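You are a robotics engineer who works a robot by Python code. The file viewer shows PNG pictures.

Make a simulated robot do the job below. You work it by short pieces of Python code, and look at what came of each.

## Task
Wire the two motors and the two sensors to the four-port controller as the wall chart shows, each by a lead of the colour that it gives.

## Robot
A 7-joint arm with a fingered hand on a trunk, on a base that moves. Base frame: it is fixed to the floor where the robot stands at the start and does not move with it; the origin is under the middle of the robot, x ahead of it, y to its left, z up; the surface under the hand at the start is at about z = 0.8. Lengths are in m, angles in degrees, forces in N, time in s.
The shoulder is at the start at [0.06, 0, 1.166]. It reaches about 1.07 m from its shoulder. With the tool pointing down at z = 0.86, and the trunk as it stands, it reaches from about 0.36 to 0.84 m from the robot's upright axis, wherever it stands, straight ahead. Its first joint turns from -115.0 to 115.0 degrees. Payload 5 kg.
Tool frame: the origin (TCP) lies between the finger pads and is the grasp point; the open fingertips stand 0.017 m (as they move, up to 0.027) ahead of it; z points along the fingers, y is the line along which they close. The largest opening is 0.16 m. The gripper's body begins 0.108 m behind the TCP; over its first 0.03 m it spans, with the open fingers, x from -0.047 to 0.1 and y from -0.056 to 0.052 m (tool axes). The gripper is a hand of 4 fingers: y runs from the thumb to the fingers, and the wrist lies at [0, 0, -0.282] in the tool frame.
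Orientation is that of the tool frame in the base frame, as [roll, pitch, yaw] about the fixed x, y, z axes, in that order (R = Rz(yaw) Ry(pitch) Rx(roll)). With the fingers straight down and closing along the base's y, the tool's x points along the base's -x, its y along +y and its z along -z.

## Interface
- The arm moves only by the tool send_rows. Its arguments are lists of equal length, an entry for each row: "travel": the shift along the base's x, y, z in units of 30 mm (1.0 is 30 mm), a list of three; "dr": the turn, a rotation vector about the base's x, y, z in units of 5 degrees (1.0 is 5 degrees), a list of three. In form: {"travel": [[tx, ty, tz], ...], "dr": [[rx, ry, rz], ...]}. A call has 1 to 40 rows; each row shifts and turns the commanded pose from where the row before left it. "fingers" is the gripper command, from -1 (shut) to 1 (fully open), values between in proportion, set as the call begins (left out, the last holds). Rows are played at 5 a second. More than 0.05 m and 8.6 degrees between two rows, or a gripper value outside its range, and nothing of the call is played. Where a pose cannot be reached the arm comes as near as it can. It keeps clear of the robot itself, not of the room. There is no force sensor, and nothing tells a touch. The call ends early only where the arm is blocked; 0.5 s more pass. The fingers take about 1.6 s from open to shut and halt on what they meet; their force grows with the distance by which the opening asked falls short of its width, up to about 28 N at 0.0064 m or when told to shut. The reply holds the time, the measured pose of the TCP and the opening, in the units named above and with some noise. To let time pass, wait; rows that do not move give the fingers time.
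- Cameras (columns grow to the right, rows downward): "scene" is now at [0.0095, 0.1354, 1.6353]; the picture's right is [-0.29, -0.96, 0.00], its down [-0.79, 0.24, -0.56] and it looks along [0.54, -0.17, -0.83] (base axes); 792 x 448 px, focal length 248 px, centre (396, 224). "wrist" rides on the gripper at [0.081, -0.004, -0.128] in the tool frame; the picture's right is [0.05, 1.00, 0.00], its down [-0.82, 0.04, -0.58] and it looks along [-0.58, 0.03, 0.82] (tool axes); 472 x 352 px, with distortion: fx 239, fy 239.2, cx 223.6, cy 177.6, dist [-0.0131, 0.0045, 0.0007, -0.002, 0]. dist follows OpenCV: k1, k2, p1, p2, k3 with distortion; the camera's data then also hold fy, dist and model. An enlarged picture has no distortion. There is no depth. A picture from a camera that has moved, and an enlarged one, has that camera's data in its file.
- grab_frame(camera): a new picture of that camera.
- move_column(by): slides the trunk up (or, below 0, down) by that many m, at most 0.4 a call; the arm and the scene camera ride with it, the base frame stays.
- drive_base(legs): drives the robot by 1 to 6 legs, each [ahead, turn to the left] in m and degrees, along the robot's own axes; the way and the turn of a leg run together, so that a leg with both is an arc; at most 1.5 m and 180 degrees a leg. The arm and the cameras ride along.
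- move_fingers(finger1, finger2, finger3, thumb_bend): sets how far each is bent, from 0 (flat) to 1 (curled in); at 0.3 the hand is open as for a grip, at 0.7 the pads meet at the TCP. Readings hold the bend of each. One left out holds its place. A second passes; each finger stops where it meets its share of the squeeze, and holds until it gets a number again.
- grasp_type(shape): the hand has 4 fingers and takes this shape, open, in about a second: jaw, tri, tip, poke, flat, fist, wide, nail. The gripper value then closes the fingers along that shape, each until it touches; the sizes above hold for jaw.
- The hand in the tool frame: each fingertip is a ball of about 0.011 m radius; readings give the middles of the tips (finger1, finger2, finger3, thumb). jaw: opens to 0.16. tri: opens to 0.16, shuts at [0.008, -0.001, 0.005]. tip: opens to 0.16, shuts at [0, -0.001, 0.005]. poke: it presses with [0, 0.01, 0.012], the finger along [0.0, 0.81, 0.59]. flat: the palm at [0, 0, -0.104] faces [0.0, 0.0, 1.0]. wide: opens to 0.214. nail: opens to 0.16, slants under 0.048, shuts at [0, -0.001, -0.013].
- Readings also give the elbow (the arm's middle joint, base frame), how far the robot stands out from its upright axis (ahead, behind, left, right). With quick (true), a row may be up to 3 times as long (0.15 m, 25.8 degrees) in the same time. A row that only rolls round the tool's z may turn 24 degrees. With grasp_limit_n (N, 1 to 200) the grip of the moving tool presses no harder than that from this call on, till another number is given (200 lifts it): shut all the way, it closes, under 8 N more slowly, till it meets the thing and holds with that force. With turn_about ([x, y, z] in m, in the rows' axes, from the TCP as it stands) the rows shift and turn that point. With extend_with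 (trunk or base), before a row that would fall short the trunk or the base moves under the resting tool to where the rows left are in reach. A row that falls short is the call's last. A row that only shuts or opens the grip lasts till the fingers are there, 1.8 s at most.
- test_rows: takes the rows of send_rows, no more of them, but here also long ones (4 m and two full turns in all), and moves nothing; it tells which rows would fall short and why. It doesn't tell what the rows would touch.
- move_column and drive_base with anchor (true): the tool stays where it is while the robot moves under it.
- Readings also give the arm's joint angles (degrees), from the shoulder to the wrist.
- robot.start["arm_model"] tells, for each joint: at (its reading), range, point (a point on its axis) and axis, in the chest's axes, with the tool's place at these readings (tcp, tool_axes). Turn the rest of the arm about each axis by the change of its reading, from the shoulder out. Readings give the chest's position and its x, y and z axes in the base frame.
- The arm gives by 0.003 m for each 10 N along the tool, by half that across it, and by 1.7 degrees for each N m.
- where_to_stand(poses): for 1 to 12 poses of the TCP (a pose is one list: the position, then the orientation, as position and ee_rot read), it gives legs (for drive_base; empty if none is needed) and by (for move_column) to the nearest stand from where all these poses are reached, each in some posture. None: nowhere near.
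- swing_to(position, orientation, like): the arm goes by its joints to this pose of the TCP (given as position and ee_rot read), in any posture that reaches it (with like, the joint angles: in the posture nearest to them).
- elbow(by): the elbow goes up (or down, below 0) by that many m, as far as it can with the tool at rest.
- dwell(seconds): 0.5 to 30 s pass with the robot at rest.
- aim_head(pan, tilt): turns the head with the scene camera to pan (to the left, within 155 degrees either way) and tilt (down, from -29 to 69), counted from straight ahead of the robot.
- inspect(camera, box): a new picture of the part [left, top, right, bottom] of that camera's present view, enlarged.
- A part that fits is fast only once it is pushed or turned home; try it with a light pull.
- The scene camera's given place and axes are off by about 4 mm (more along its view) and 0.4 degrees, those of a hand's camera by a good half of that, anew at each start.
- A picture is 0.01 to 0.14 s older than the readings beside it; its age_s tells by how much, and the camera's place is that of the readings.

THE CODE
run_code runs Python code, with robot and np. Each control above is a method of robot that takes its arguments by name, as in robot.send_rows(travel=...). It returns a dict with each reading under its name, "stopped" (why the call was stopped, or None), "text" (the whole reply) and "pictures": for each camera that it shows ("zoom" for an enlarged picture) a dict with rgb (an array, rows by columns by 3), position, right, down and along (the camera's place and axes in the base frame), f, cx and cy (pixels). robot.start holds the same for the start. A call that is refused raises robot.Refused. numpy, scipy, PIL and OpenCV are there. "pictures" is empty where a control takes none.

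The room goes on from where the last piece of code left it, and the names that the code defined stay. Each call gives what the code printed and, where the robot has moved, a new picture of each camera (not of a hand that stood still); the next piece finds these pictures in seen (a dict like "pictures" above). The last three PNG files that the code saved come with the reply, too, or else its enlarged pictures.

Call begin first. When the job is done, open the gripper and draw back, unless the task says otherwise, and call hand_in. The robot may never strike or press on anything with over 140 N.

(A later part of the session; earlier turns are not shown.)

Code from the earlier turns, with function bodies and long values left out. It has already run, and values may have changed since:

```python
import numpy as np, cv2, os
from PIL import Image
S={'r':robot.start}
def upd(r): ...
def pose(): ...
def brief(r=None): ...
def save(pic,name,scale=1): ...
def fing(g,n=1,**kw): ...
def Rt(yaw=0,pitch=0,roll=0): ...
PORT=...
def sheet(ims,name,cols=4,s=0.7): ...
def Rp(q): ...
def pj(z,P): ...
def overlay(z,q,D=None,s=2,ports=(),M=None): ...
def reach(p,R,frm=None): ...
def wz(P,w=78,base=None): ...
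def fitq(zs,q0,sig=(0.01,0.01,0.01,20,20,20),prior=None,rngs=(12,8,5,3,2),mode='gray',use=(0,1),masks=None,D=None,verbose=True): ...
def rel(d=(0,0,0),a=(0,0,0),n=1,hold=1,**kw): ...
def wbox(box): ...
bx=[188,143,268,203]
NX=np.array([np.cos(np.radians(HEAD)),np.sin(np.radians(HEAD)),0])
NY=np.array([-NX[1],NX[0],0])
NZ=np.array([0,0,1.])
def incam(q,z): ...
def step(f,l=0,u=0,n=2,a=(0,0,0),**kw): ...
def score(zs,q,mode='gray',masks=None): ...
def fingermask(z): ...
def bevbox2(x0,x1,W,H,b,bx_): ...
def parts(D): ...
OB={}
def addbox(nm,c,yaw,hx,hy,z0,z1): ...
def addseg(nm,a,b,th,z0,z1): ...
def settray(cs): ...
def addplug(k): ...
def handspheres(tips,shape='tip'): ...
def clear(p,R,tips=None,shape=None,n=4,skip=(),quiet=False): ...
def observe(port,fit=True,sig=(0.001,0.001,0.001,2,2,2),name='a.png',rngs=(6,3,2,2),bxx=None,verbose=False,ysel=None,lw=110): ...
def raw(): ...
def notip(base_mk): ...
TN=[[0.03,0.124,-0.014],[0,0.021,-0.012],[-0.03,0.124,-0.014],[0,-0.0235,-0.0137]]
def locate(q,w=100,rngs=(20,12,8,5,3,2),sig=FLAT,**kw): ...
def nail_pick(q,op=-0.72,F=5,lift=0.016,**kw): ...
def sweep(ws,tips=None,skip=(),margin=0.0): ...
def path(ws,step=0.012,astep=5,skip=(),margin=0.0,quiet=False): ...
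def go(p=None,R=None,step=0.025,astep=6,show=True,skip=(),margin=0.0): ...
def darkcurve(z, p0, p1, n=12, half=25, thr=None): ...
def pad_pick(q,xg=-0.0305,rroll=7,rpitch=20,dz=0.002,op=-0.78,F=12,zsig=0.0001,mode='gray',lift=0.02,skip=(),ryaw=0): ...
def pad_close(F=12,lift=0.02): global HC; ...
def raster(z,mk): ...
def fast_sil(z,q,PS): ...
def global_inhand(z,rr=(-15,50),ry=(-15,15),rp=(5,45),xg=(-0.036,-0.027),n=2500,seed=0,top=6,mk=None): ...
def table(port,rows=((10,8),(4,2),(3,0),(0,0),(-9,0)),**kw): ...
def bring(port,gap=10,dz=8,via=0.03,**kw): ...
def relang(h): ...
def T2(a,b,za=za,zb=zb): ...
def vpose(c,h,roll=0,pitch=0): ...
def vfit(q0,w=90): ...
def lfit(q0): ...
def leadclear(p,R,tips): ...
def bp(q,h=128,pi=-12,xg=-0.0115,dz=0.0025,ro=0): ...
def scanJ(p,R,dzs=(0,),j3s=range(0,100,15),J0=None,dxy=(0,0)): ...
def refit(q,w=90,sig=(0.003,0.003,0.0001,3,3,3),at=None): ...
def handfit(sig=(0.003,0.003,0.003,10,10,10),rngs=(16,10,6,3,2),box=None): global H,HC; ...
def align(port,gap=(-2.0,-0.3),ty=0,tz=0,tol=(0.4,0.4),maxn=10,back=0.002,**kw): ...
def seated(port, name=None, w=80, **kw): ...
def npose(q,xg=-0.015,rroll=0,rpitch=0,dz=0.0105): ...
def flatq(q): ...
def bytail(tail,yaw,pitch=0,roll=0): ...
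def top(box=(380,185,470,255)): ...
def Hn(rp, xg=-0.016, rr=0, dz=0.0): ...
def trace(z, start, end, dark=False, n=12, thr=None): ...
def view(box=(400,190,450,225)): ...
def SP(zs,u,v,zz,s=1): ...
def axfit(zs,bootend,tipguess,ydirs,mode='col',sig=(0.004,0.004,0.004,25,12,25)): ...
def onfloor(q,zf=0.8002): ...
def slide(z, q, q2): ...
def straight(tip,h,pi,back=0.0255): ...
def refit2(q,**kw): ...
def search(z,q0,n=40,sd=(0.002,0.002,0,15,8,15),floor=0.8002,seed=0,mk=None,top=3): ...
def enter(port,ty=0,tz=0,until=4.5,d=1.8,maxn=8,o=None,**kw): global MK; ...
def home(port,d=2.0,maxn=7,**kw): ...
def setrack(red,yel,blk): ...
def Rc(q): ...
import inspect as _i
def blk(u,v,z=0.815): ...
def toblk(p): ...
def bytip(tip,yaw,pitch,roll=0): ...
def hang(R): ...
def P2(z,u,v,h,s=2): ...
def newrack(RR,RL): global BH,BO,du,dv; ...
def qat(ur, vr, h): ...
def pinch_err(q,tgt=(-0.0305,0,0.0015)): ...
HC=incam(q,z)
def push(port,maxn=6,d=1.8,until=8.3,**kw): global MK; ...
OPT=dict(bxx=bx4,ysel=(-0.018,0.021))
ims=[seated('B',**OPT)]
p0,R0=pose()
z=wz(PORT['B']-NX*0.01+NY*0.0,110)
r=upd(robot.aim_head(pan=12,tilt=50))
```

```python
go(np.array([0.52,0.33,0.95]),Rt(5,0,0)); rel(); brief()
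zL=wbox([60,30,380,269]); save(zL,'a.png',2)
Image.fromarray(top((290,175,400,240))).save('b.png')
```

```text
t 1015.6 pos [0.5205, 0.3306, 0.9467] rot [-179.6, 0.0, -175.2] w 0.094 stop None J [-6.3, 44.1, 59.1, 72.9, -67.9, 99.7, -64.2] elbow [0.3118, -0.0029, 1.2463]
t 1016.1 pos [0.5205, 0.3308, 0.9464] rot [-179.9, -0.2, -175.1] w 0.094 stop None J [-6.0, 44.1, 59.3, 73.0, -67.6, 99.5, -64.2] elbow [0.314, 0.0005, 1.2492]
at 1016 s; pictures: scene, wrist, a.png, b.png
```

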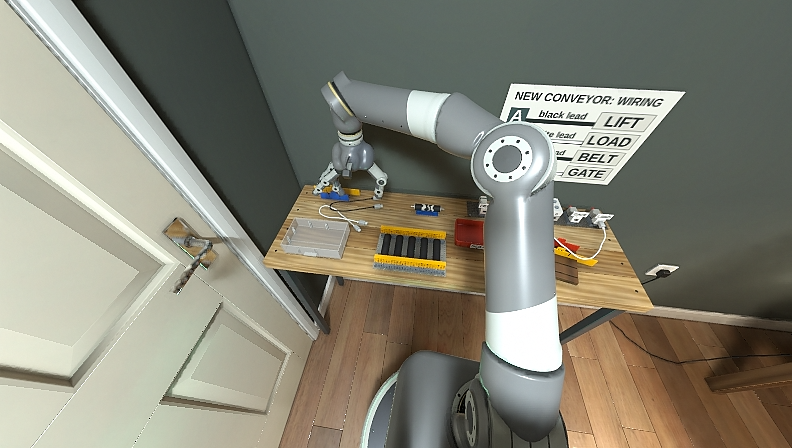

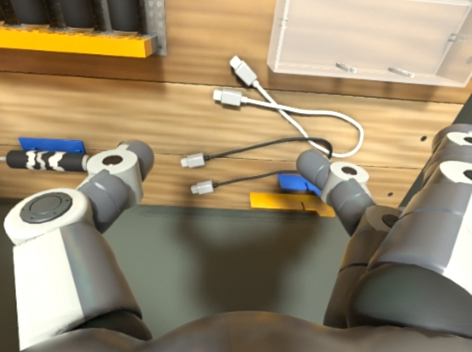

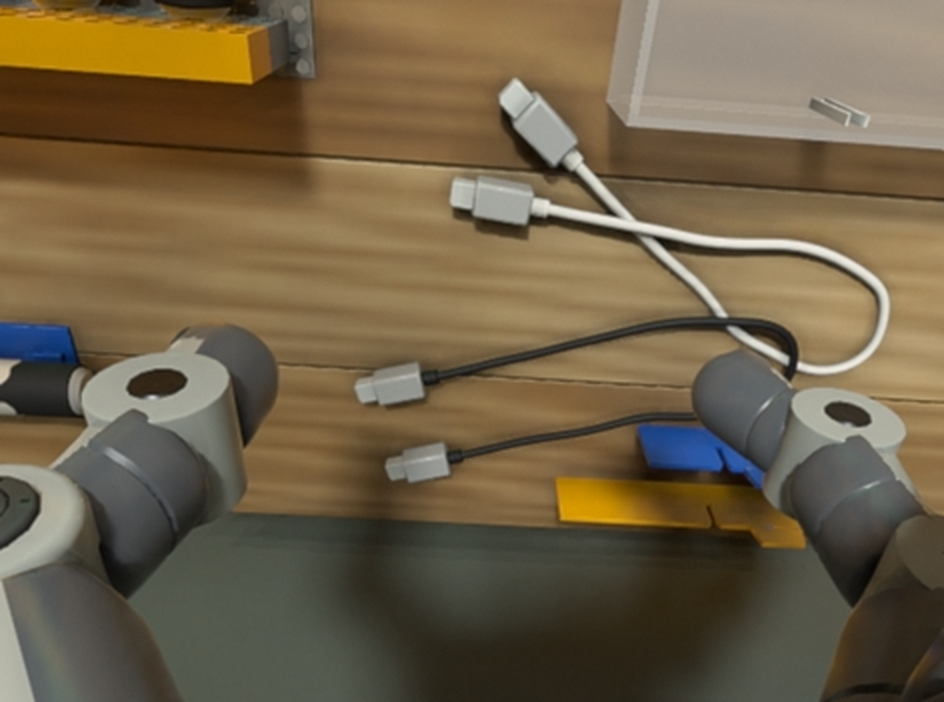

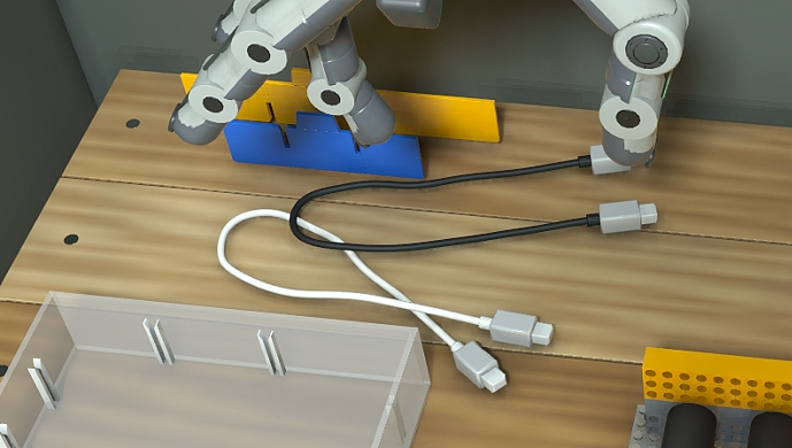

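```python
def fitflat(z,nose,rear,zf=0.8062,roll=0):
    no=P2(z,*nose,zf); re=P2(z,*rear,zf); d=(no-re)/np.linalg.norm(no-re)
    q=np.r_[no-d*0.009,np.degrees(np.arctan2(d[1],d[0])),0,roll]; q[2]=zf
    return refit(q,sig=(0.003,0.003,0.0001,5,0.5,0.5),w=70)
ims=[]; Q={}
for k,n,r_,ro in (('K2a',(387,469),(449,459),0),('K2b',(356,391),(422,380),0),('W2a',(452,192),(532,204),0),('W2b',(507,85),(570,155),90)):
    z,Q[k]=fitflat(zL,n,r_,0.8062+(0.0005 if ro else 0),ro); ims.append(overlay(z,Q[k],s=1))
sheet(ims,'a.png',2,1.0)
for nm,a in (('wallL',(805,535,0.8)),('wallR',(235,513,0.8)),('yelR bottom',(556,478,0.8)),('yelR top',(560,521,0.836)),('blueR bottom',(637,426,0.8)),('blueR top',(650,467,0.836)),('box bottom',(608,100,0.8)),('box top',(627,126,0.835)),('box top2',(943,148,0.835)),('conv plate',(315,77,0.803)),('beam top',(252,83,0.85)),('beam top2',(0,66,0.85)),('roller end',(85,390,0.812))):
    print(nm,P2(zL,*a).round(4))
print(OB['wall'],OB['conv'],OB['roller'])
```

```text
score 0.94 [  0.6517   0.3099   0.8062 -68.5712   0.0998  -0.0755]
score 0.94 [  0.6082   0.2935   0.8062 -69.9362   0.1572  -0.1869]
score 0.94 [  0.5163   0.3266   0.8062 -92.6522   0.0693  -0.5472]
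score 0.58 [   0.4831    0.34      0.8067 -126.0523    0.2486   88.364 ]
wallL [0.6746 0.5291 0.8   ]
wallR [0.6998 0.2222 0.8   ]
yelR bottom [0.6537 0.3866 0.8   ]
yelR top [0.6507 0.3846 0.836 ]
blueR bottom [0.6167 0.4193 0.8   ]
blueR top [0.6141 0.4176 0.836 ]
box bottom [0.4773 0.3707 0.8   ]
box top [0.4791 0.3721 0.835 ]
box top2 [0.4716 0.4778 0.835 ]
conv plate [0.4836 0.2651 0.803 ]
beam top [0.4799 0.2557 0.85  ]
beam top2 [0.4853 0.183  0.85  ]
roller end [0.623  0.1647 0.812 ]
(array([0.822, 0.05 , 1.25 ]), array([[ 0.9977, -0.0677,  0.    ],
       [ 0.0677,  0.9977,  0.    ],
       [ 0.    ,  0.    ,  1.    ]]), array([0.1 , 1.5 , 1.25])) (array([0.428, 0.155, 0.825]), array([[ 0.9986, -0.0523,  0.    ],
       [ 0.0523,  0.9986,  0.    ],
       [ 0.    ,  0.    ,  1.    ]]), array([0.062, 0.112, 0.025])) (array([0.62 , 0.14 , 0.815]), array([[ 0.9976, -0.0698,  0.    ],
       [ 0.0698,  0.9976,  0.    ],
       [ 0.    ,  0.    ,  1.    ]]), array([0.025, 0.055, 0.015]))
at 1016 s; pictures: a.png
```

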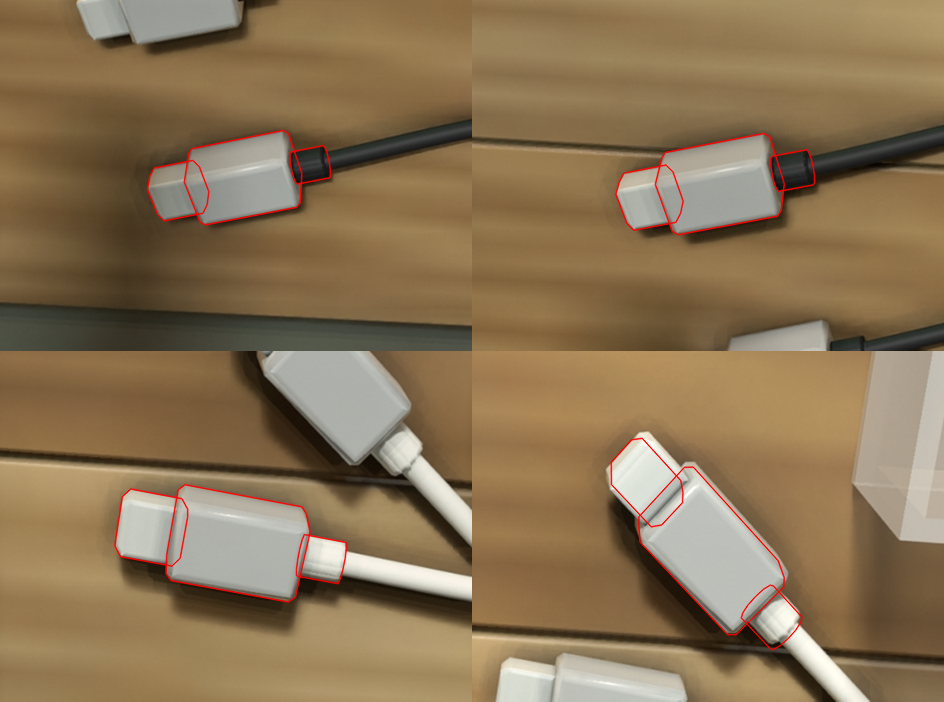

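```python
z,qq=fitflat(zL,(507,85),(570,155),0.8062,0); Q['W2b0']=qq
addseg('yel2',(0.652,0.385),(0.632,0.56),0.003,0.8,0.848); addseg('blue',(0.6155,0.418),(0.602,0.53),0.003,0.8,0.848)
addbox('cbox',np.array([0.479-0.055-0.006,0.372+0.085-0.004,0]),4,0.055,0.085,0.8,0.837)
addbox('conv',np.array([0.428,0.148,0]),4,0.06,0.106,0.8,0.852); addbox('roller',np.array([0.622,0.115,0]),4,0.028,0.055,0.8,0.83)
def addq(nm,q): addbox(nm,q[:3]-Rp(q)[:,0]*0.0065,q[3],0.0155,0.0065,0.8,q[2]+0.006)
for k in ('K2a','W2a','W2b'): addq(k,Q[k])
TC=[[0.03,0.125,-0.015],[0,0.0105,0.006],[-0.03,0.125,-0.015],[0,-0.012,0.0045]]
qb=Q['K2b']; cb=qb[:3]-Rp(qb)[:,0]*0.009; lat=Rp(qb)[:,1]
for h,ro in ((25,8),(35,8),(35,12)):
    R=Rt(h,0,ro)
    for s_ in (0.023,0,-0.03):
        t=cb+lat*s_; t[2]=0.8175; p=t-R@np.array(TC[3]); print(h,ro,s_,end=' '); clear(p,R,tips=TC,shape='tip')
print(TN)
for x,y,h in ((0.56,0.28,-70),(0.56,0.285,-85),(0.555,0.28,-80),(0.565,0.27,-90),(0.565,0.26,-70)):
    p,R=npose(np.r_[x,y,0.8062,h,0,0],xg=-0.0155,rroll=8,rpitch=15,dz=0.0112); print(x,y,h,end=' '); clear(p,R,tips=TN,shape='nail')
```

```text
score 0.83 [   0.4829    0.3402    0.8062 -126.1518   -0.0619   -1.0298]
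25 8 0.023 [(0.4, 'table', 'thumbnail'), (3.3, 'blue', 'f3_0'), (5.1, 'K2a', 'thumb0'), (12.7, 'wall', 'palm')]
25 8 0 [(0.4, 'table', 'thumbnail'), (24.4, 'blue', 'f3_0'), (27.1, 'K2a', 'thumbdrum1'), (34.8, 'wall', 'palm')]
25 8 -0.03 [(0.4, 'table', 'thumbnail'), (13.2, 'cbox', 'f1_0'), (29.4, 'W2a', 'f2_drum1'), (45.5, 'W2b', 'f1_0')]
35 8 0.023 [(0.4, 'table', 'thumbnail'), (5.1, 'K2a', 'thumb0'), (8.0, 'wall', 'palm'), (23.9, 'blue', 'f3_drum1')]
35 8 0 [(0.4, 'table', 'thumbnail'), (20.9, 'cbox', 'f1_0'), (24.2, 'K2a', 'thumbdrum1'), (30.1, 'wall', 'palm')]
35 8 -0.03 [(0.4, 'table', 'thumbnail'), (6.9, 'cbox', 'f1_0'), (24.9, 'W2a', 'f2_drum1'), (38.5, 'W2b', 'f1_0')]
35 12 0.023 [(-3.7, 'wall', 'wrist'), (0.3, 'table', 'thumbnail'), (5.1, 'K2a', 'thumb0'), (27.0, 'blue', 'f3_0')]
35 12 0 [(0.3, 'table', 'thumbnail'), (18.4, 'wall', 'wrist'), (23.4, 'K2a', 'thumbdrum1'), (28.0, 'cbox', 'f1_0')]
35 12 -0.03 [(0.3, 'table', 'thumbnail'), (16.1, 'cbox', 'f1_0'), (27.5, 'W2a', 'f2_drum1'), (45.3, 'W2b', 'f1_0')]
[[0.03, 0.124, -0.014], [0, 0.021, -0.012], [-0.03, 0.124, -0.014], [0, -0.0235, -0.0137]]
0.56 0.28 -70 [(0.7, 'table', 'thumbnail'), (3.1, 'conv', 'thumbdrum2'), (6.5, 'yel2', 'f1_0'), (15.3, 'wall', 'f3_0')]
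0.56 0.285 -85 [(0.7, 'table', 'thumbnail'), (3.7, 'W2a', 'thumb0'), (11.9, 'wall', 'f1_0'), (18.5, 'W2b', 'thumb1')]
0.555 0.28 -80 [(0.7, 'table', 'thumbnail'), (11.2, 'W2a', 'thumb0'), (16.7, 'K2a', 'f1_0'), (18.0, 'wall', 'f3_0')]
0.565 0.27 -90 [(0.7, 'table', 'thumbnail'), (4.0, 'wall', 'f1_0'), (14.1, 'W2a', 'thumb1'), (21.6, 'K2a', 'f1_0')]
0.565 0.26 -70 [(-13.2, 'conv', 'thumb1'), (0.7, 'table', 'thumbnail'), (11.7, 'wall', 'f3_0'), (13.8, 'K2a', 'f1_0')]
at 1016 s; pictures: 2337_zoom.png
```

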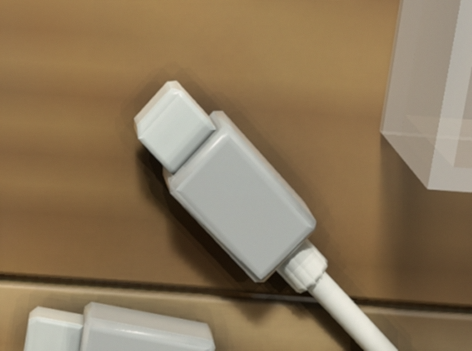

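```python
fing(-1,3,grasp_limit_n=5); upd(robot.move_fingers(finger1=0,finger3=0)); upd(robot.move_fingers(finger1=0,finger3=0)); T=np.array(S['r']['fingertips']); print(T)
Rh=Rt(33,12,7); t0=qb[:3]-Rp(qb)[:,0]*0.008+lat*0.0235; t0[2]=0.818; ph=t0-Rh@T[3]; clear(ph,Rh,n=6)
path([(ph+[-0.02,0,0.08],Rh),(ph+[0,0,0.03],Rh)],step=0.015); rel(); brief()
z,qb2=refit(qb,sig=(0.003,0.003,0.0001,3,0.5,0.5),w=130); Image.fromarray(overlay(z,qb2,s=2)).save('a.png')
```

```text
g -1 w 0.0 bend [0.13, 0.71, 0.14, 0.7] tips [[0.0303, 0.1101, -0.0041], [0.0002, 0.0069, 0.0068], [-0.0304, 0.1097, -0.0036], [-0.0002, -0.0117, 0.004]]
[[ 0.0294  0.1205 -0.0108]
 [ 0.0002  0.0069  0.0068]
 [-0.0294  0.1251 -0.015 ]
 [-0.0002 -0.0117  0.004 ]]
[(1.3, 'table', 'thumbnail'), (4.8, 'K2a', 'thumb0'), (28.8, 'blue', 'f3_0'), (34.7, 'wall', 'palm'), (38.6, 'cbox', 'f1_0'), (45.7, 'W2a', 'f1_drum1')]
t 1025.9 pos [0.6197, 0.3168, 0.8555] rot [173.0, 12.1, -146.9] w 0.1241 stop None J [5.1, 55.4, 64.5, 77.3, -69.1, 74.8, -86.5] elbow [0.3628, -0.0589, 1.194]
t 1026.4 pos [0.6199, 0.3166, 0.8556] rot [173.0, 12.1, -146.9] w 0.1241 stop None J [5.1, 55.3, 64.5, 77.4, -69.2, 74.7, -86.5] elbow [0.3628, -0.0589, 1.194]
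score 0.91 [  0.6096   0.2922   0.8062 -69.9817  -0.0734  -0.226 ]
at 1026 s; pictures: scene, wrist, a.png
```

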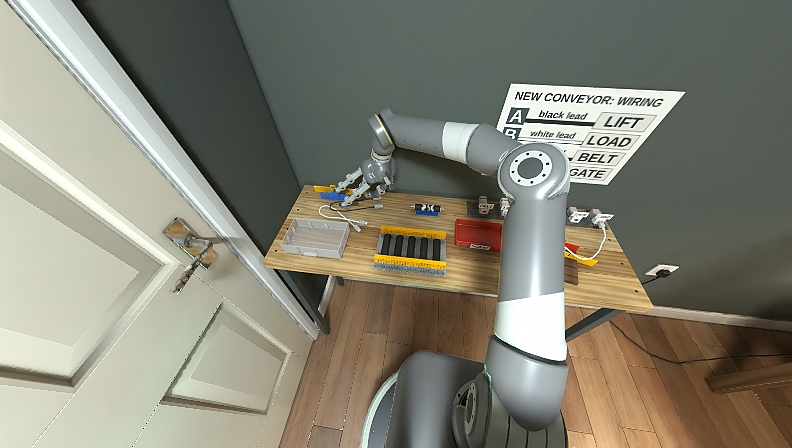

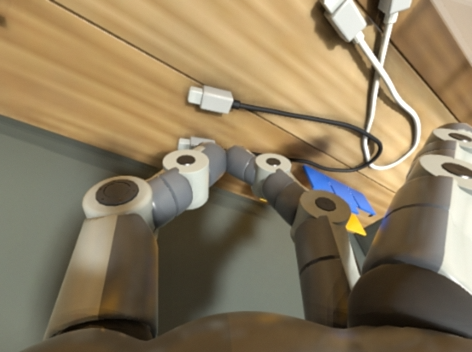

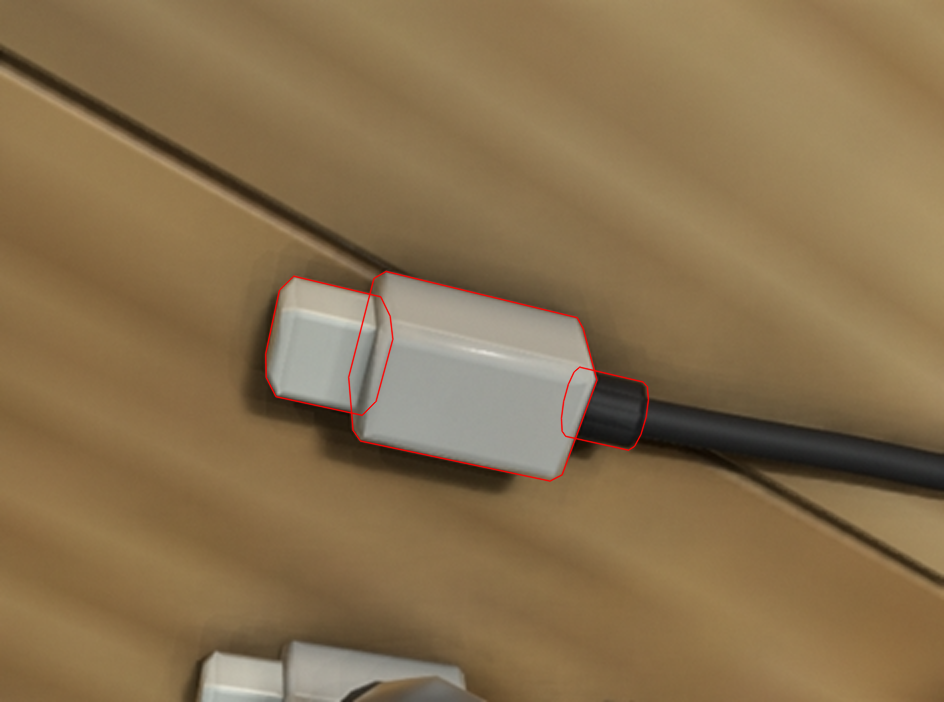

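```python
qb=qb2.copy(); qb[4:]=0
t0=qb[:3]-Rp(qb)[:,0]*0.013+lat*0.022; t0[2]=0.8185; ph=t0-Rh@T[3]
rel(ph-pose()[0],n=5); brief(); clear(*pose())
rel(-lat*0.027,n=6); brief()
q0=qb.copy(); q0[:3]-=lat*0.0215
z=wz(q0[:3]-Rp(q0)[:,0]*0.01,110); q=search(z,q0,n=10,sd=(0.002,0.002,0,10,0.1,0.1)); Image.fromarray(overlay(z,q,s=2)).save('a.png')
```

```text
t 1027.8 pos [0.6189, 0.3206, 0.823] rot [173.0, 12.1, -146.9] w 0.1241 stop None J [4.4, 57.3, 63.0, 78.8, -69.8, 71.2, -84.0] elbow [0.3687, -0.0576, 1.1792]
[(1.1, 'table', 'thumbnail'), (5.0, 'K2a', 'thumb0'), (30.1, 'blue', 'f3_0'), (35.8, 'cbox', 'f1_0')]
t 1029.3 pos [0.5924, 0.3125, 0.8238] rot [173.0, 12.2, -146.9] w 0.1241 stop None J [7.7, 55.1, 65.1, 85.5, -70.0, 68.9, -79.9] elbow [0.3601, -0.0759, 1.193]
0.93 [  0.5836   0.2861   0.8065 -80.1227   0.4803  -0.9386] rel [ 165.9   64.5 -154.3] y [ 0.99  0.17 -0.02]
0.65 [  0.5837   0.2851   0.8067 -76.5554   6.1723   2.8396] rel [ 174.1   69.  -167.1] y [0.97 0.23 0.05]
0.37 [  0.5912   0.2872   0.8063 -81.1882  -0.5506  -1.386 ] rel [ 164.9   63.2 -152.7] y [ 0.99  0.15 -0.02]
at 1029 s; pictures: scene, wrist, a.png
```

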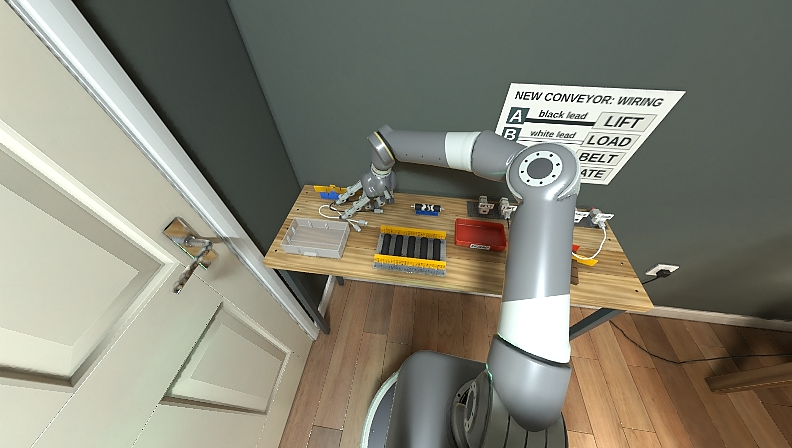

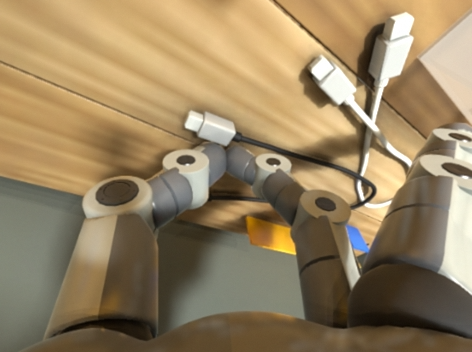

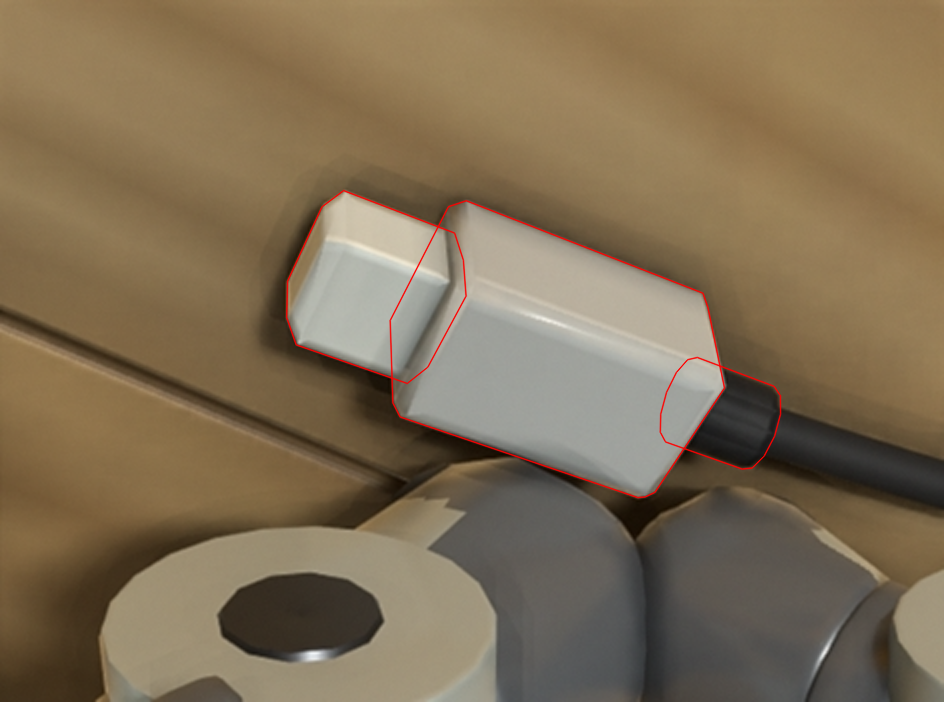

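```python
ax=Rp(q)[:,0]*[1,1,0]; p0,R0=pose(); pe=p0+lat*0.002-ax*0.003-lat*0.028; clear(pe,R0)
rel(lat*0.002-ax*0.003,n=1); rel(-lat*0.028,n=6); rel(lat*0.004+NZ*0.002); rel([0,0,0.05],n=4); brief()
q0=q.copy(); q0[:3]-=lat*0.026; q0[4:]=0
z=wz(q0[:3]-Rp(q0)[:,0]*0.01,110); q=search(z,q0,n=10,sd=(0.002,0.002,0,10,0.1,0.1)); Image.fromarray(overlay(z,q,s=2)).save('a.png')
```

```text
[(-4.6, 'cbox', 'f1_0'), (2.0, 'table', 'thumbnail'), (20.9, 'W2a', 'f2_drum1'), (33.2, 'W2b', 'f1_0')]
t 1033.7 pos [0.573, 0.3078, 0.8752] rot [173.0, 11.9, -146.8] w 0.1069 stop None J [10.0, 50.3, 68.5, 87.2, -67.6, 72.6, -81.2] elbow [0.3403, -0.083, 1.2226]
0.92 [  0.5617   0.2822   0.8063 -89.6821  -0.3053  -1.1036] rel [ 168.7   55.  -157.6] y [ 1.    0.01 -0.02]
0.92 [  0.5617   0.2822   0.8063 -89.7057  -0.3066  -0.9799] rel [ 168.5   55.  -157.6] y [ 1.    0.01 -0.02]
0.92 [  0.5617   0.2822   0.8063 -89.7351  -0.4129  -1.0744] rel [ 168.5   54.9 -157.4] y [ 1.    0.   -0.02]
at 1034 s; pictures: scene, wrist, a.png
```

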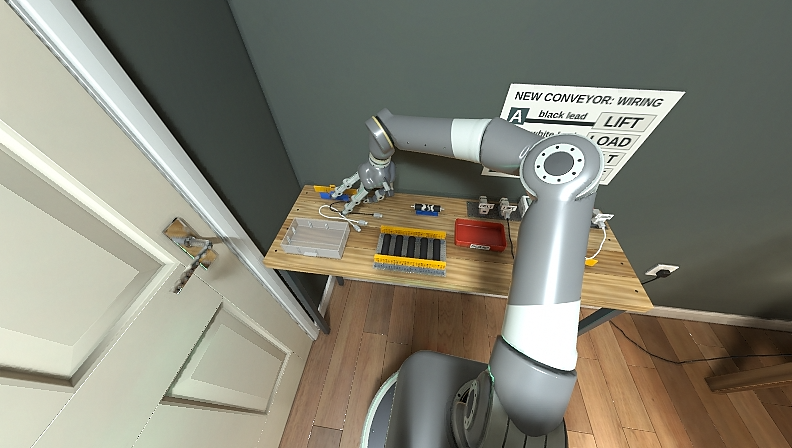

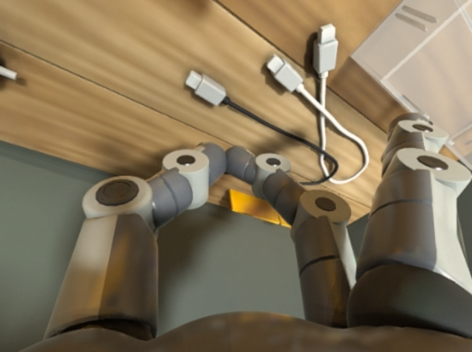

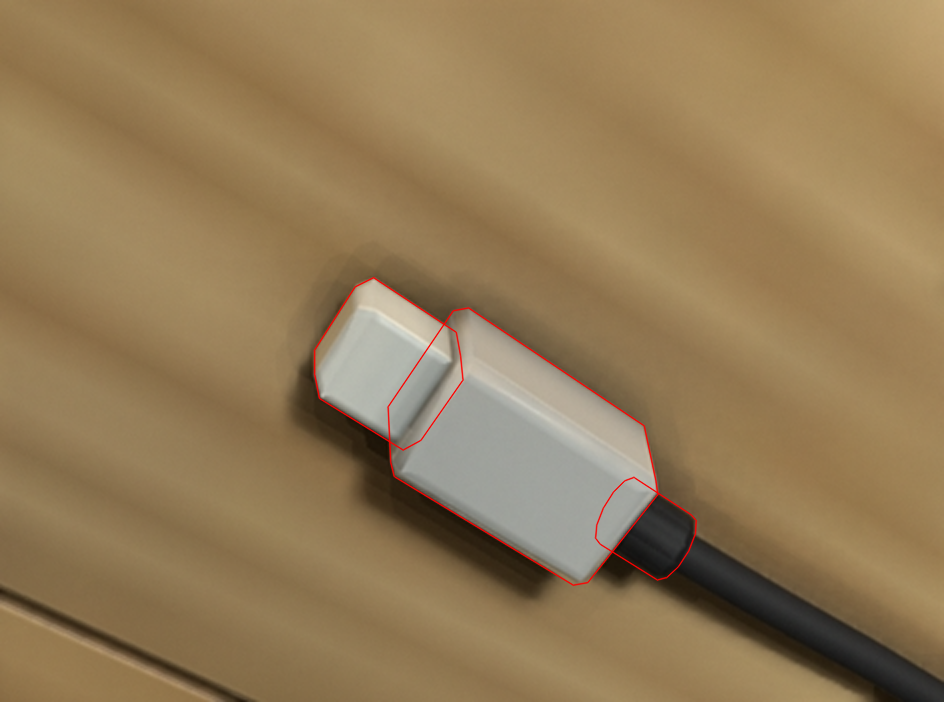

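```python
qK=q.copy(); qK[4:]=0; qK[2]=0.8062
print(S['r']['bend'])
zb=wbox([290,0,440,112]); im=cv2.resize(zb['rgb'],None,fx=2,fy=2)
for P in ((0.4773,0.3707,0.8),(0.4791,0.3721,0.835),(0.4716,0.4778,0.835)):
    u=pj(zb,np.array([P]))[0]; cv2.circle(im,(int(u[0]*2),int(u[1]*2)),5,(255,0,0),1)
Image.fromarray(im).save('a.png')
p,R=npose(qK,xg=-0.0155,rroll=8,rpitch=15,dz=0.0112); clear(p,R,tips=TN,shape='nail')
for dh in (5,10):
    qq=qK.copy(); qq[3]+=dh; p,R=npose(qq,xg=-0.0155,rroll=8,rpitch=15,dz=0.0112); clear(p,R,tips=TN,shape='nail')
```

```text
[0.17, 0.71, 0.0, 0.7]
[(0.7, 'table', 'thumbnail'), (3.0, 'W2a', 'thumb0'), (6.7, 'wall', 'f1_0'), (17.1, 'W2b', 'thumbdrum2')]
[(0.7, 'table', 'thumbnail'), (6.5, 'W2a', 'thumbdrum1'), (10.6, 'wall', 'f1_0'), (21.0, 'W2b', 'thumbdrum2')]
[(0.7, 'table', 'thumbnail'), (9.8, 'W2a', 'thumb0'), (11.2, 'wall', 'f3_0'), (18.8, 'yel2', 'f1_drum1')]
at 1034 s; pictures: a.png
```

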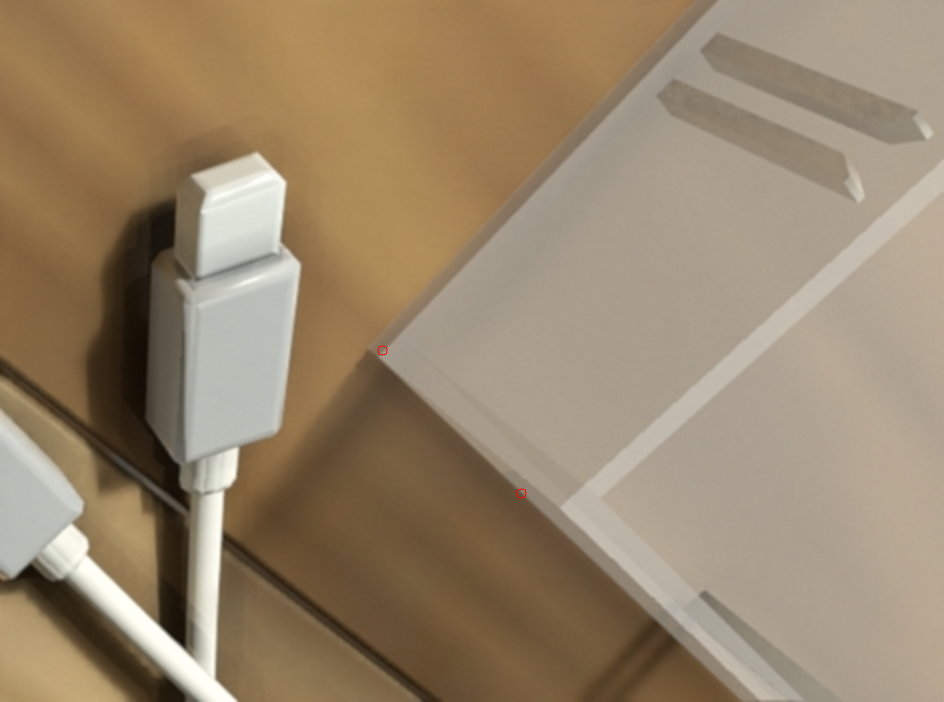

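```python
addbox('cbox',np.array([0.479-0.055-0.006,0.371+0.085-0.004,0]),4,0.055,0.085,0.8,0.844)
go(np.array([0.53,0.29,0.93]),Rt(0,5,3))
upd(robot.grasp_type(shape='nail')); fing(-0.72,3,grasp_limit_n=5); upd(robot.move_fingers(finger1=0,finger3=0)); upd(robot.move_fingers(finger1=0,finger3=0))
def nail_p(q,dh=0,**kw):
    qq=np.array(q); qq[3]+=dh; c=q[:3]+Rp(q)@np.array([kw.get('xg',-0.0155),0,0]); qq[:3]=c-Rp(qq)@np.array([kw.get('xg',-0.0155),0,0])
    return npose(qq,xg=kw.get('xg',-0.0155),rroll=kw.get('rroll',8),rpitch=kw.get('rpitch',15),dz=kw.get('dz',0.0112))
pg,Rg=nail_p(qK,6); print(reach(pg,Rg)); print(S['r']['shape'],S['r']['fingertips'])
```

```text
t 1035.4 pos [0.5279, 0.2889, 0.9318] rot [177.1, 5.0, 179.7] w 0.1237 stop None J [5.1, 39.6, 63.6, 86.2, -63.7, 85.1, -52.7] elbow [0.2936, -0.0548, 1.2735]
g -0.72 w 0.0219 bend [0.02, 0.7, 0.02, 0.54] tips [[0.0291, 0.1238, -0.0146], [-0.0001, 0.0208, -0.0123], [-0.0298, 0.1246, -0.0137], [-0.0008, -0.0252, -0.014]]
every row is in reach
fingertips at the last pose, as now bent (base frame): [[0.678, 0.343, 0.824], [0.582, 0.303, 0.818], [0.686, 0.287, 0.845], [0.537, 0.298, 0.814]]
fingers [[0.0306, 0.1215, -0.0128], [-0.0001, 0.0208, -0.0123], [-0.0304, 0.1265, -0.0174], [-0.0002, -0.0232, -0.0133]]
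at 1042 s; pictures: scene, wrist
```

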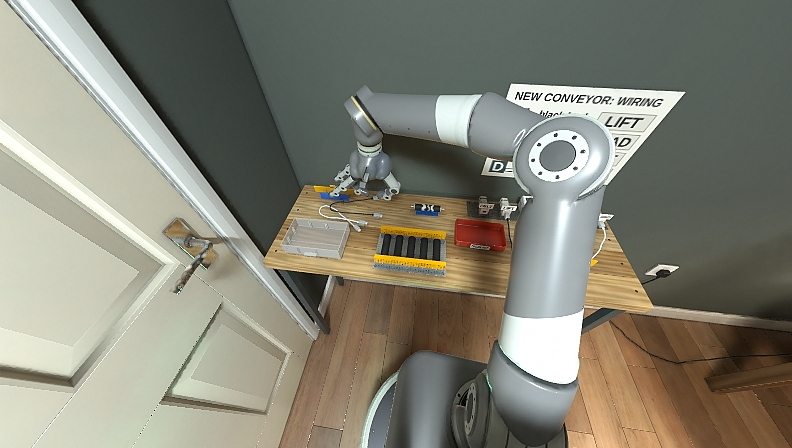

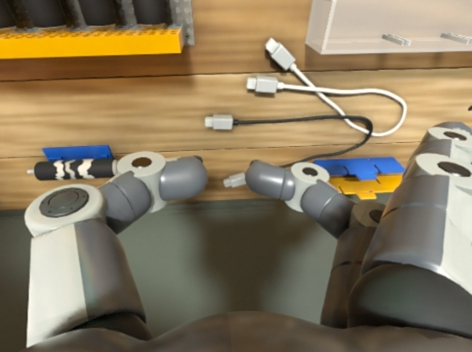

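```python
exec(_i.getsource(handspheres).replace("nail=shape=='nail'","nail=np.array(tips)[1][2]<-0.004"))
exec(_i.getsource(fingermask).replace("nail=S['r']['shape']=='nail'","nail=z['tips'][1][2]<-0.004"))
clear(pg,Rg,n=5)
path([(np.array([0.535,0.295,0.90]),Rg),(pg+[-0.004,0,0.035],Rg)],step=0.015,astep=6); rel(); brief()
z,q=refit(qK,sig=(0.003,0.003,0.0001,3,0.5,0.5),w=100); Image.fromarray(overlay(z,q,s=2)).save('a.png'); print(S['r']['fingertips'])
```

```text
[(0.4, 'table', 'thumbnail'), (7.1, 'W2a', 'thumbdrum1'), (7.6, 'wall', 'f3_0'), (20.6, 'K2a', 'f1_0'), (21.8, 'W2b', 'thumbdrum2')]
t 1046.2 pos [0.5602, 0.297, 0.8403] rot [171.5, 15.0, 94.1] w 0.1367 stop None J [-17.3, 46.6, 41.2, 77.7, -73.6, 90.2, 34.0] elbow [0.3145, 0.0484, 1.2306]
t 1046.7 pos [0.5594, 0.2961, 0.8388] rot [171.4, 14.9, 94.1] w 0.1367 stop None J [-17.3, 46.5, 41.3, 78.0, -73.6, 90.0, 34.2] elbow [0.3131, 0.0457, 1.2319]
score 0.93 [  0.5625   0.2834   0.8062 -89.8786   0.1221  -0.3248]
[[0.0299, 0.1246, -0.0147], [-0.0001, 0.0208, -0.0123], [-0.0304, 0.1265, -0.0174], [-0.0002, -0.0232, -0.0133]]
at 1047 s; pictures: scene, wrist, a.png
```

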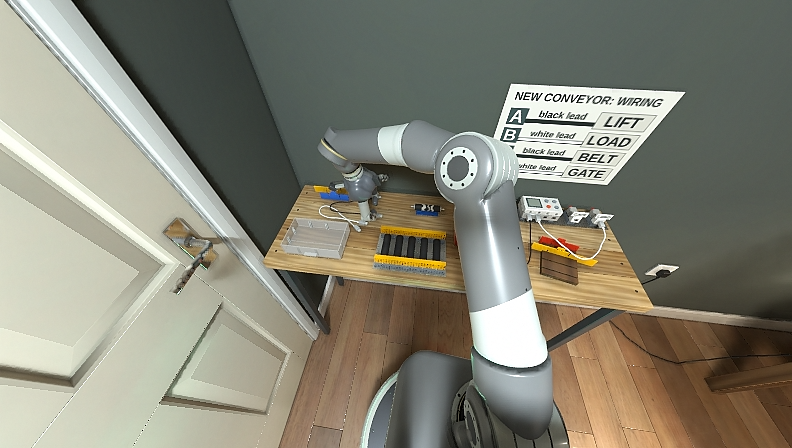

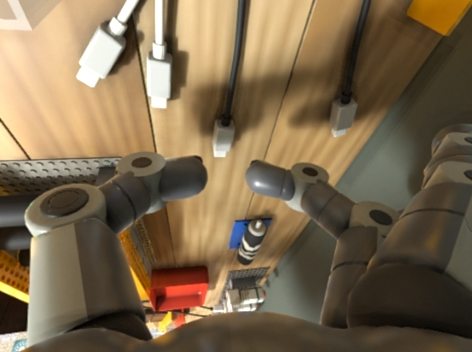

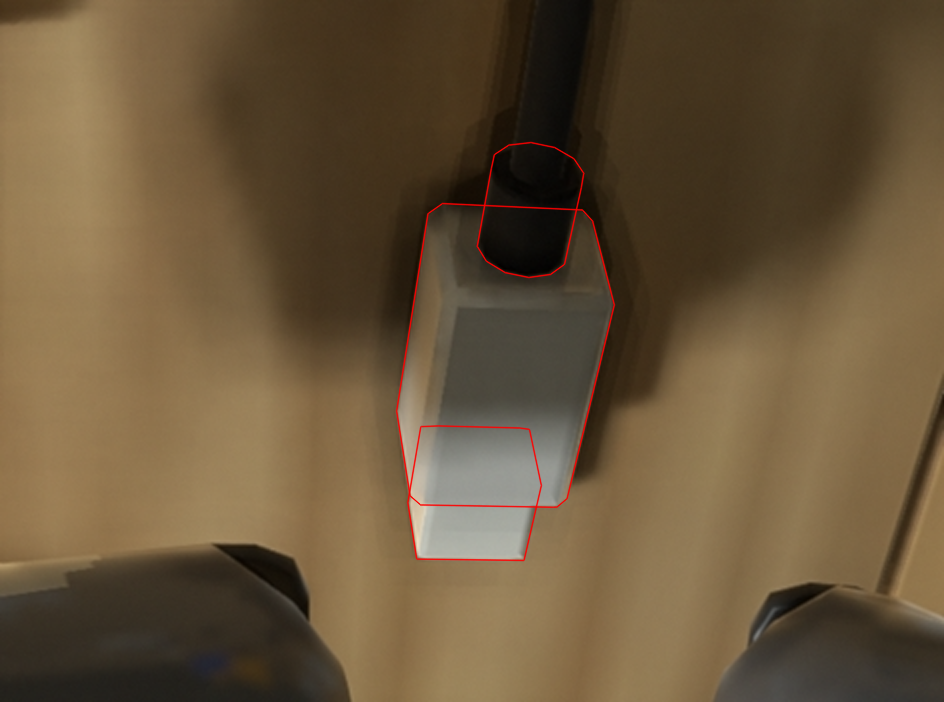

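```python
def ndown(q,dh=0,hs=(0.012,0.0),**kw):
    for h in hs:
        q=np.array(q); q[4:]=0; pg,Rg=nail_p(q,dh,**kw); d=pg+[0,0,h]-pose()[0]
        c=clear(pg+[0,0,h],pose()[1],n=3)
        if c<-1.0: raise RuntimeError('clearance')
        rel(d,n=3); z,q=refit(q,sig=(0.003,0.003,0.0001,3,0.5,0.5),w=90)
    pg,Rg=nail_p(np.r_[q[:4],0,0],dh,**kw); print('left',np.round((pg-pose()[0])*1000,1)); brief(); return z,q
z,q=ndown(q,6); Image.fromarray(overlay(z,q,s=2)).save('a.png'); print(S['r']['fingertips'])
```

```text
[(6.9, 'wall', 'f3_0'), (9.8, 'W2a', 'thumbdrum1'), (12.3, 'table', 'thumbnail')]
score 0.93 [  0.5623   0.2842   0.8062 -89.7403   0.5179  -0.0998]
[(0.3, 'table', 'thumbnail'), (5.2, 'W2a', 'thumbdrum1'), (7.0, 'wall', 'f3_0')]
score 0.92 [  0.5622   0.282    0.8062 -89.8854   0.147   -0.2734]
left [ 1.5 -3.3 -0.2]
t 1048.8 pos [0.5612, 0.3007, 0.8057] rot [171.5, 15.0, 94.1] w 0.1367 stop None J [-17.2, 49.6, 41.8, 78.5, -75.4, 87.7, 37.3] elbow [0.3237, 0.0518, 1.2153]
[[0.0299, 0.1246, -0.0147], [-0.0001, 0.0208, -0.0123], [-0.0304, 0.1265, -0.0174], [-0.0002, -0.0232, -0.0133]]
at 1049 s; pictures: scene, wrist, a.png
```

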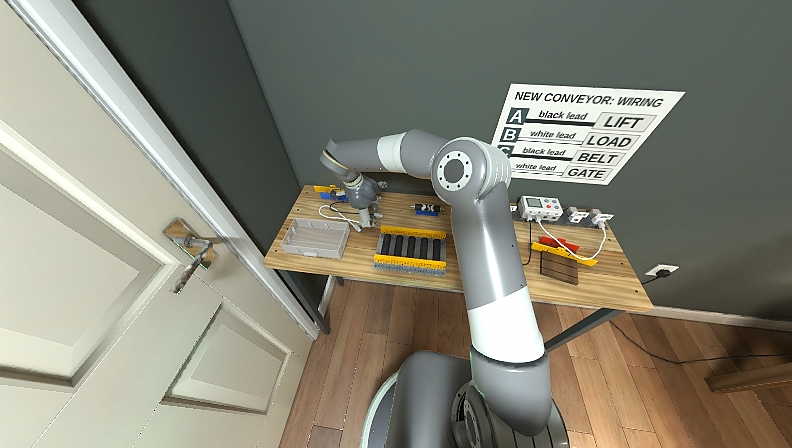

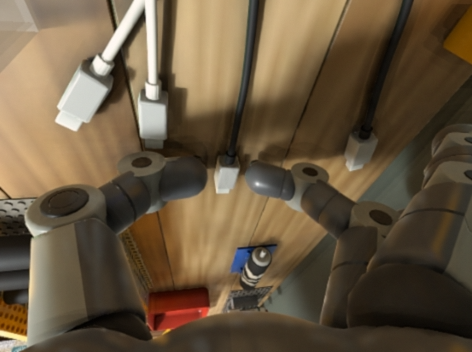

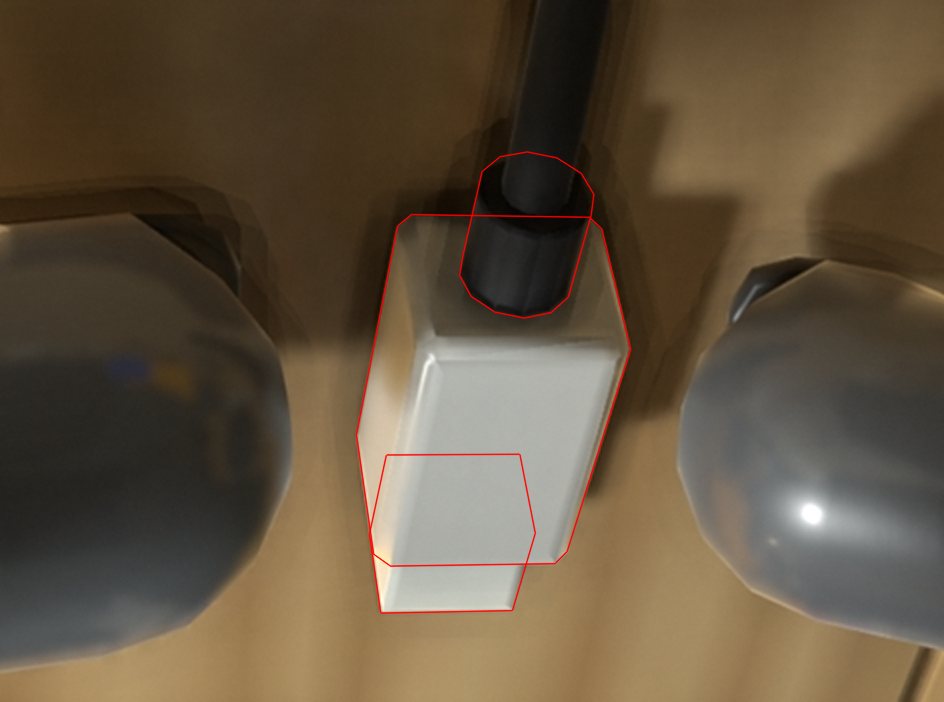

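```python
def nerr(z,q,tgt=(-0.0155,0,0)):
    qf=fitq(z,q,(0.004,0.004,0.004,3,3,3),rngs=(5,3,2,2),mode='col',masks=[fingermask(z)],verbose=False)
    c=z['tcp']+z['R']@np.array([0,-0.0005,-0.0008]); e=Rp(qf).T@(c-qf[:3]); print('nail line in plug',np.round(e*1000,1),'plug z',round(qf[2],4)); return Rp(qf)@(np.array(tgt)-e),qf
d,qf=nerr(z,q); print(d)
d[2]=0; rel(d*0.8,n=2); z,q=refit(q,sig=(0.003,0.003,0.0001,3,0.5,0.5),w=90); d,qf=nerr(z,q); brief()
```

```text
nail line in plug [-18.5  -1.4  -0.2] plug z 0.8065
[ 0.0014 -0.003   0.0002]
score 0.85 [  0.563    0.2855   0.8061 -89.4305   0.9236   0.2136]
nail line in plug [-13.9  -1.3   2.7] plug z 0.8054
t 1049.7 pos [0.5625, 0.2985, 0.8076] rot [171.5, 14.9, 94.1] w 0.1367 stop None J [-17.0, 49.5, 41.7, 78.4, -75.3, 87.6, 37.1] elbow [0.3247, 0.0536, 1.2135]
at 1050 s; pictures: scene, wrist, 2383_zoom.png
```

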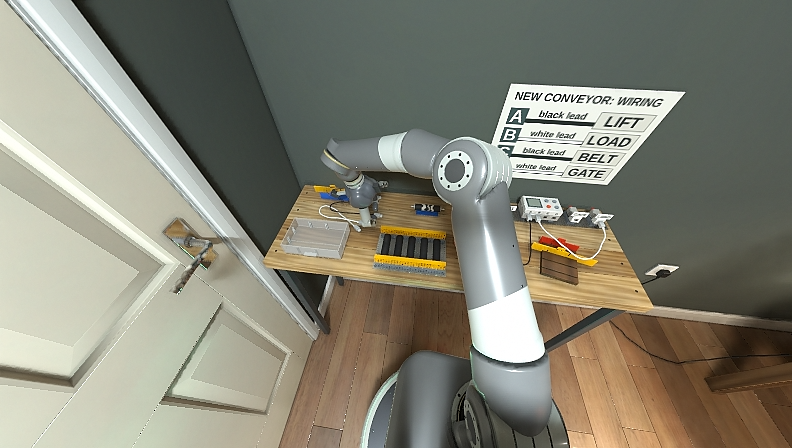

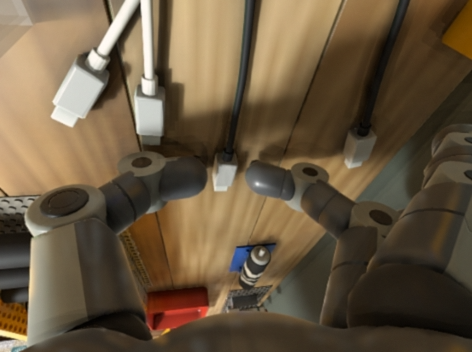

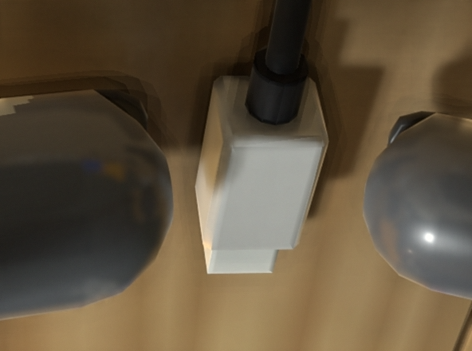

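```python
rel([0.0003,0.0015,-0.0023],n=2); z,q=refit(q,sig=(0.003,0.003,0.0001,3,0.5,0.5),w=90); d,qf=nerr(z,q); brief()
def nclose(z,qf,lift=0.016):
    global HC
    HC=incam(qf,z); ims=[overlay(z,qf,s=1)]
    fing(-1,3,grasp_limit_n=5); ims.append(wbox(bx)['rgb']); rel([0,0,lift],n=2)
    upd(robot.move_fingers(finger1=0,finger3=0)); upd(robot.move_fingers(finger1=0,finger3=0)); print(S['r']['fingertips'])
    z,q=handfit(box=bx); ims.append(overlay(z,q,s=1)); sheet(ims,'a.png',3,0.9); return z,q
if np.abs(d).max()<0.0019: z,q=nclose(z,qf)
```

```text
score 0.93 [  0.5623   0.2832   0.8061 -89.6687   0.5722   0.04  ]
nail line in plug [-16.7   0.8  -1.2] plug z 0.806
t 1050.4 pos [0.5636, 0.2997, 0.8043] rot [171.5, 15.0, 94.1] w 0.1367 stop None J [-17.2, 49.8, 41.6, 78.3, -75.4, 87.5, 37.3] elbow [0.3247, 0.053, 1.2117]
g -1 w 0.0075 bend [0.2, 0.74, 0.18, 0.58] tips [[0.0306, 0.1028, -0.0001], [-0.0001, 0.0131, -0.0125], [-0.03, 0.1059, -0.0002], [-0.0004, -0.0186, -0.0138]]
[[0.0306, 0.1181, -0.0088], [-0.0004, 0.0117, -0.0105], [-0.0305, 0.1167, -0.0093], [0.0006, -0.0172, -0.0141]]
score 0.92 q [  0.5608   0.2831   0.82   -87.1672  -2.4094  -4.7947] rel [13.2  3.1 12.3] pinch in plug [-19.1  -2.3  12. ] dep 167.8
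at 1055 s; pictures: scene, wrist, a.png
```

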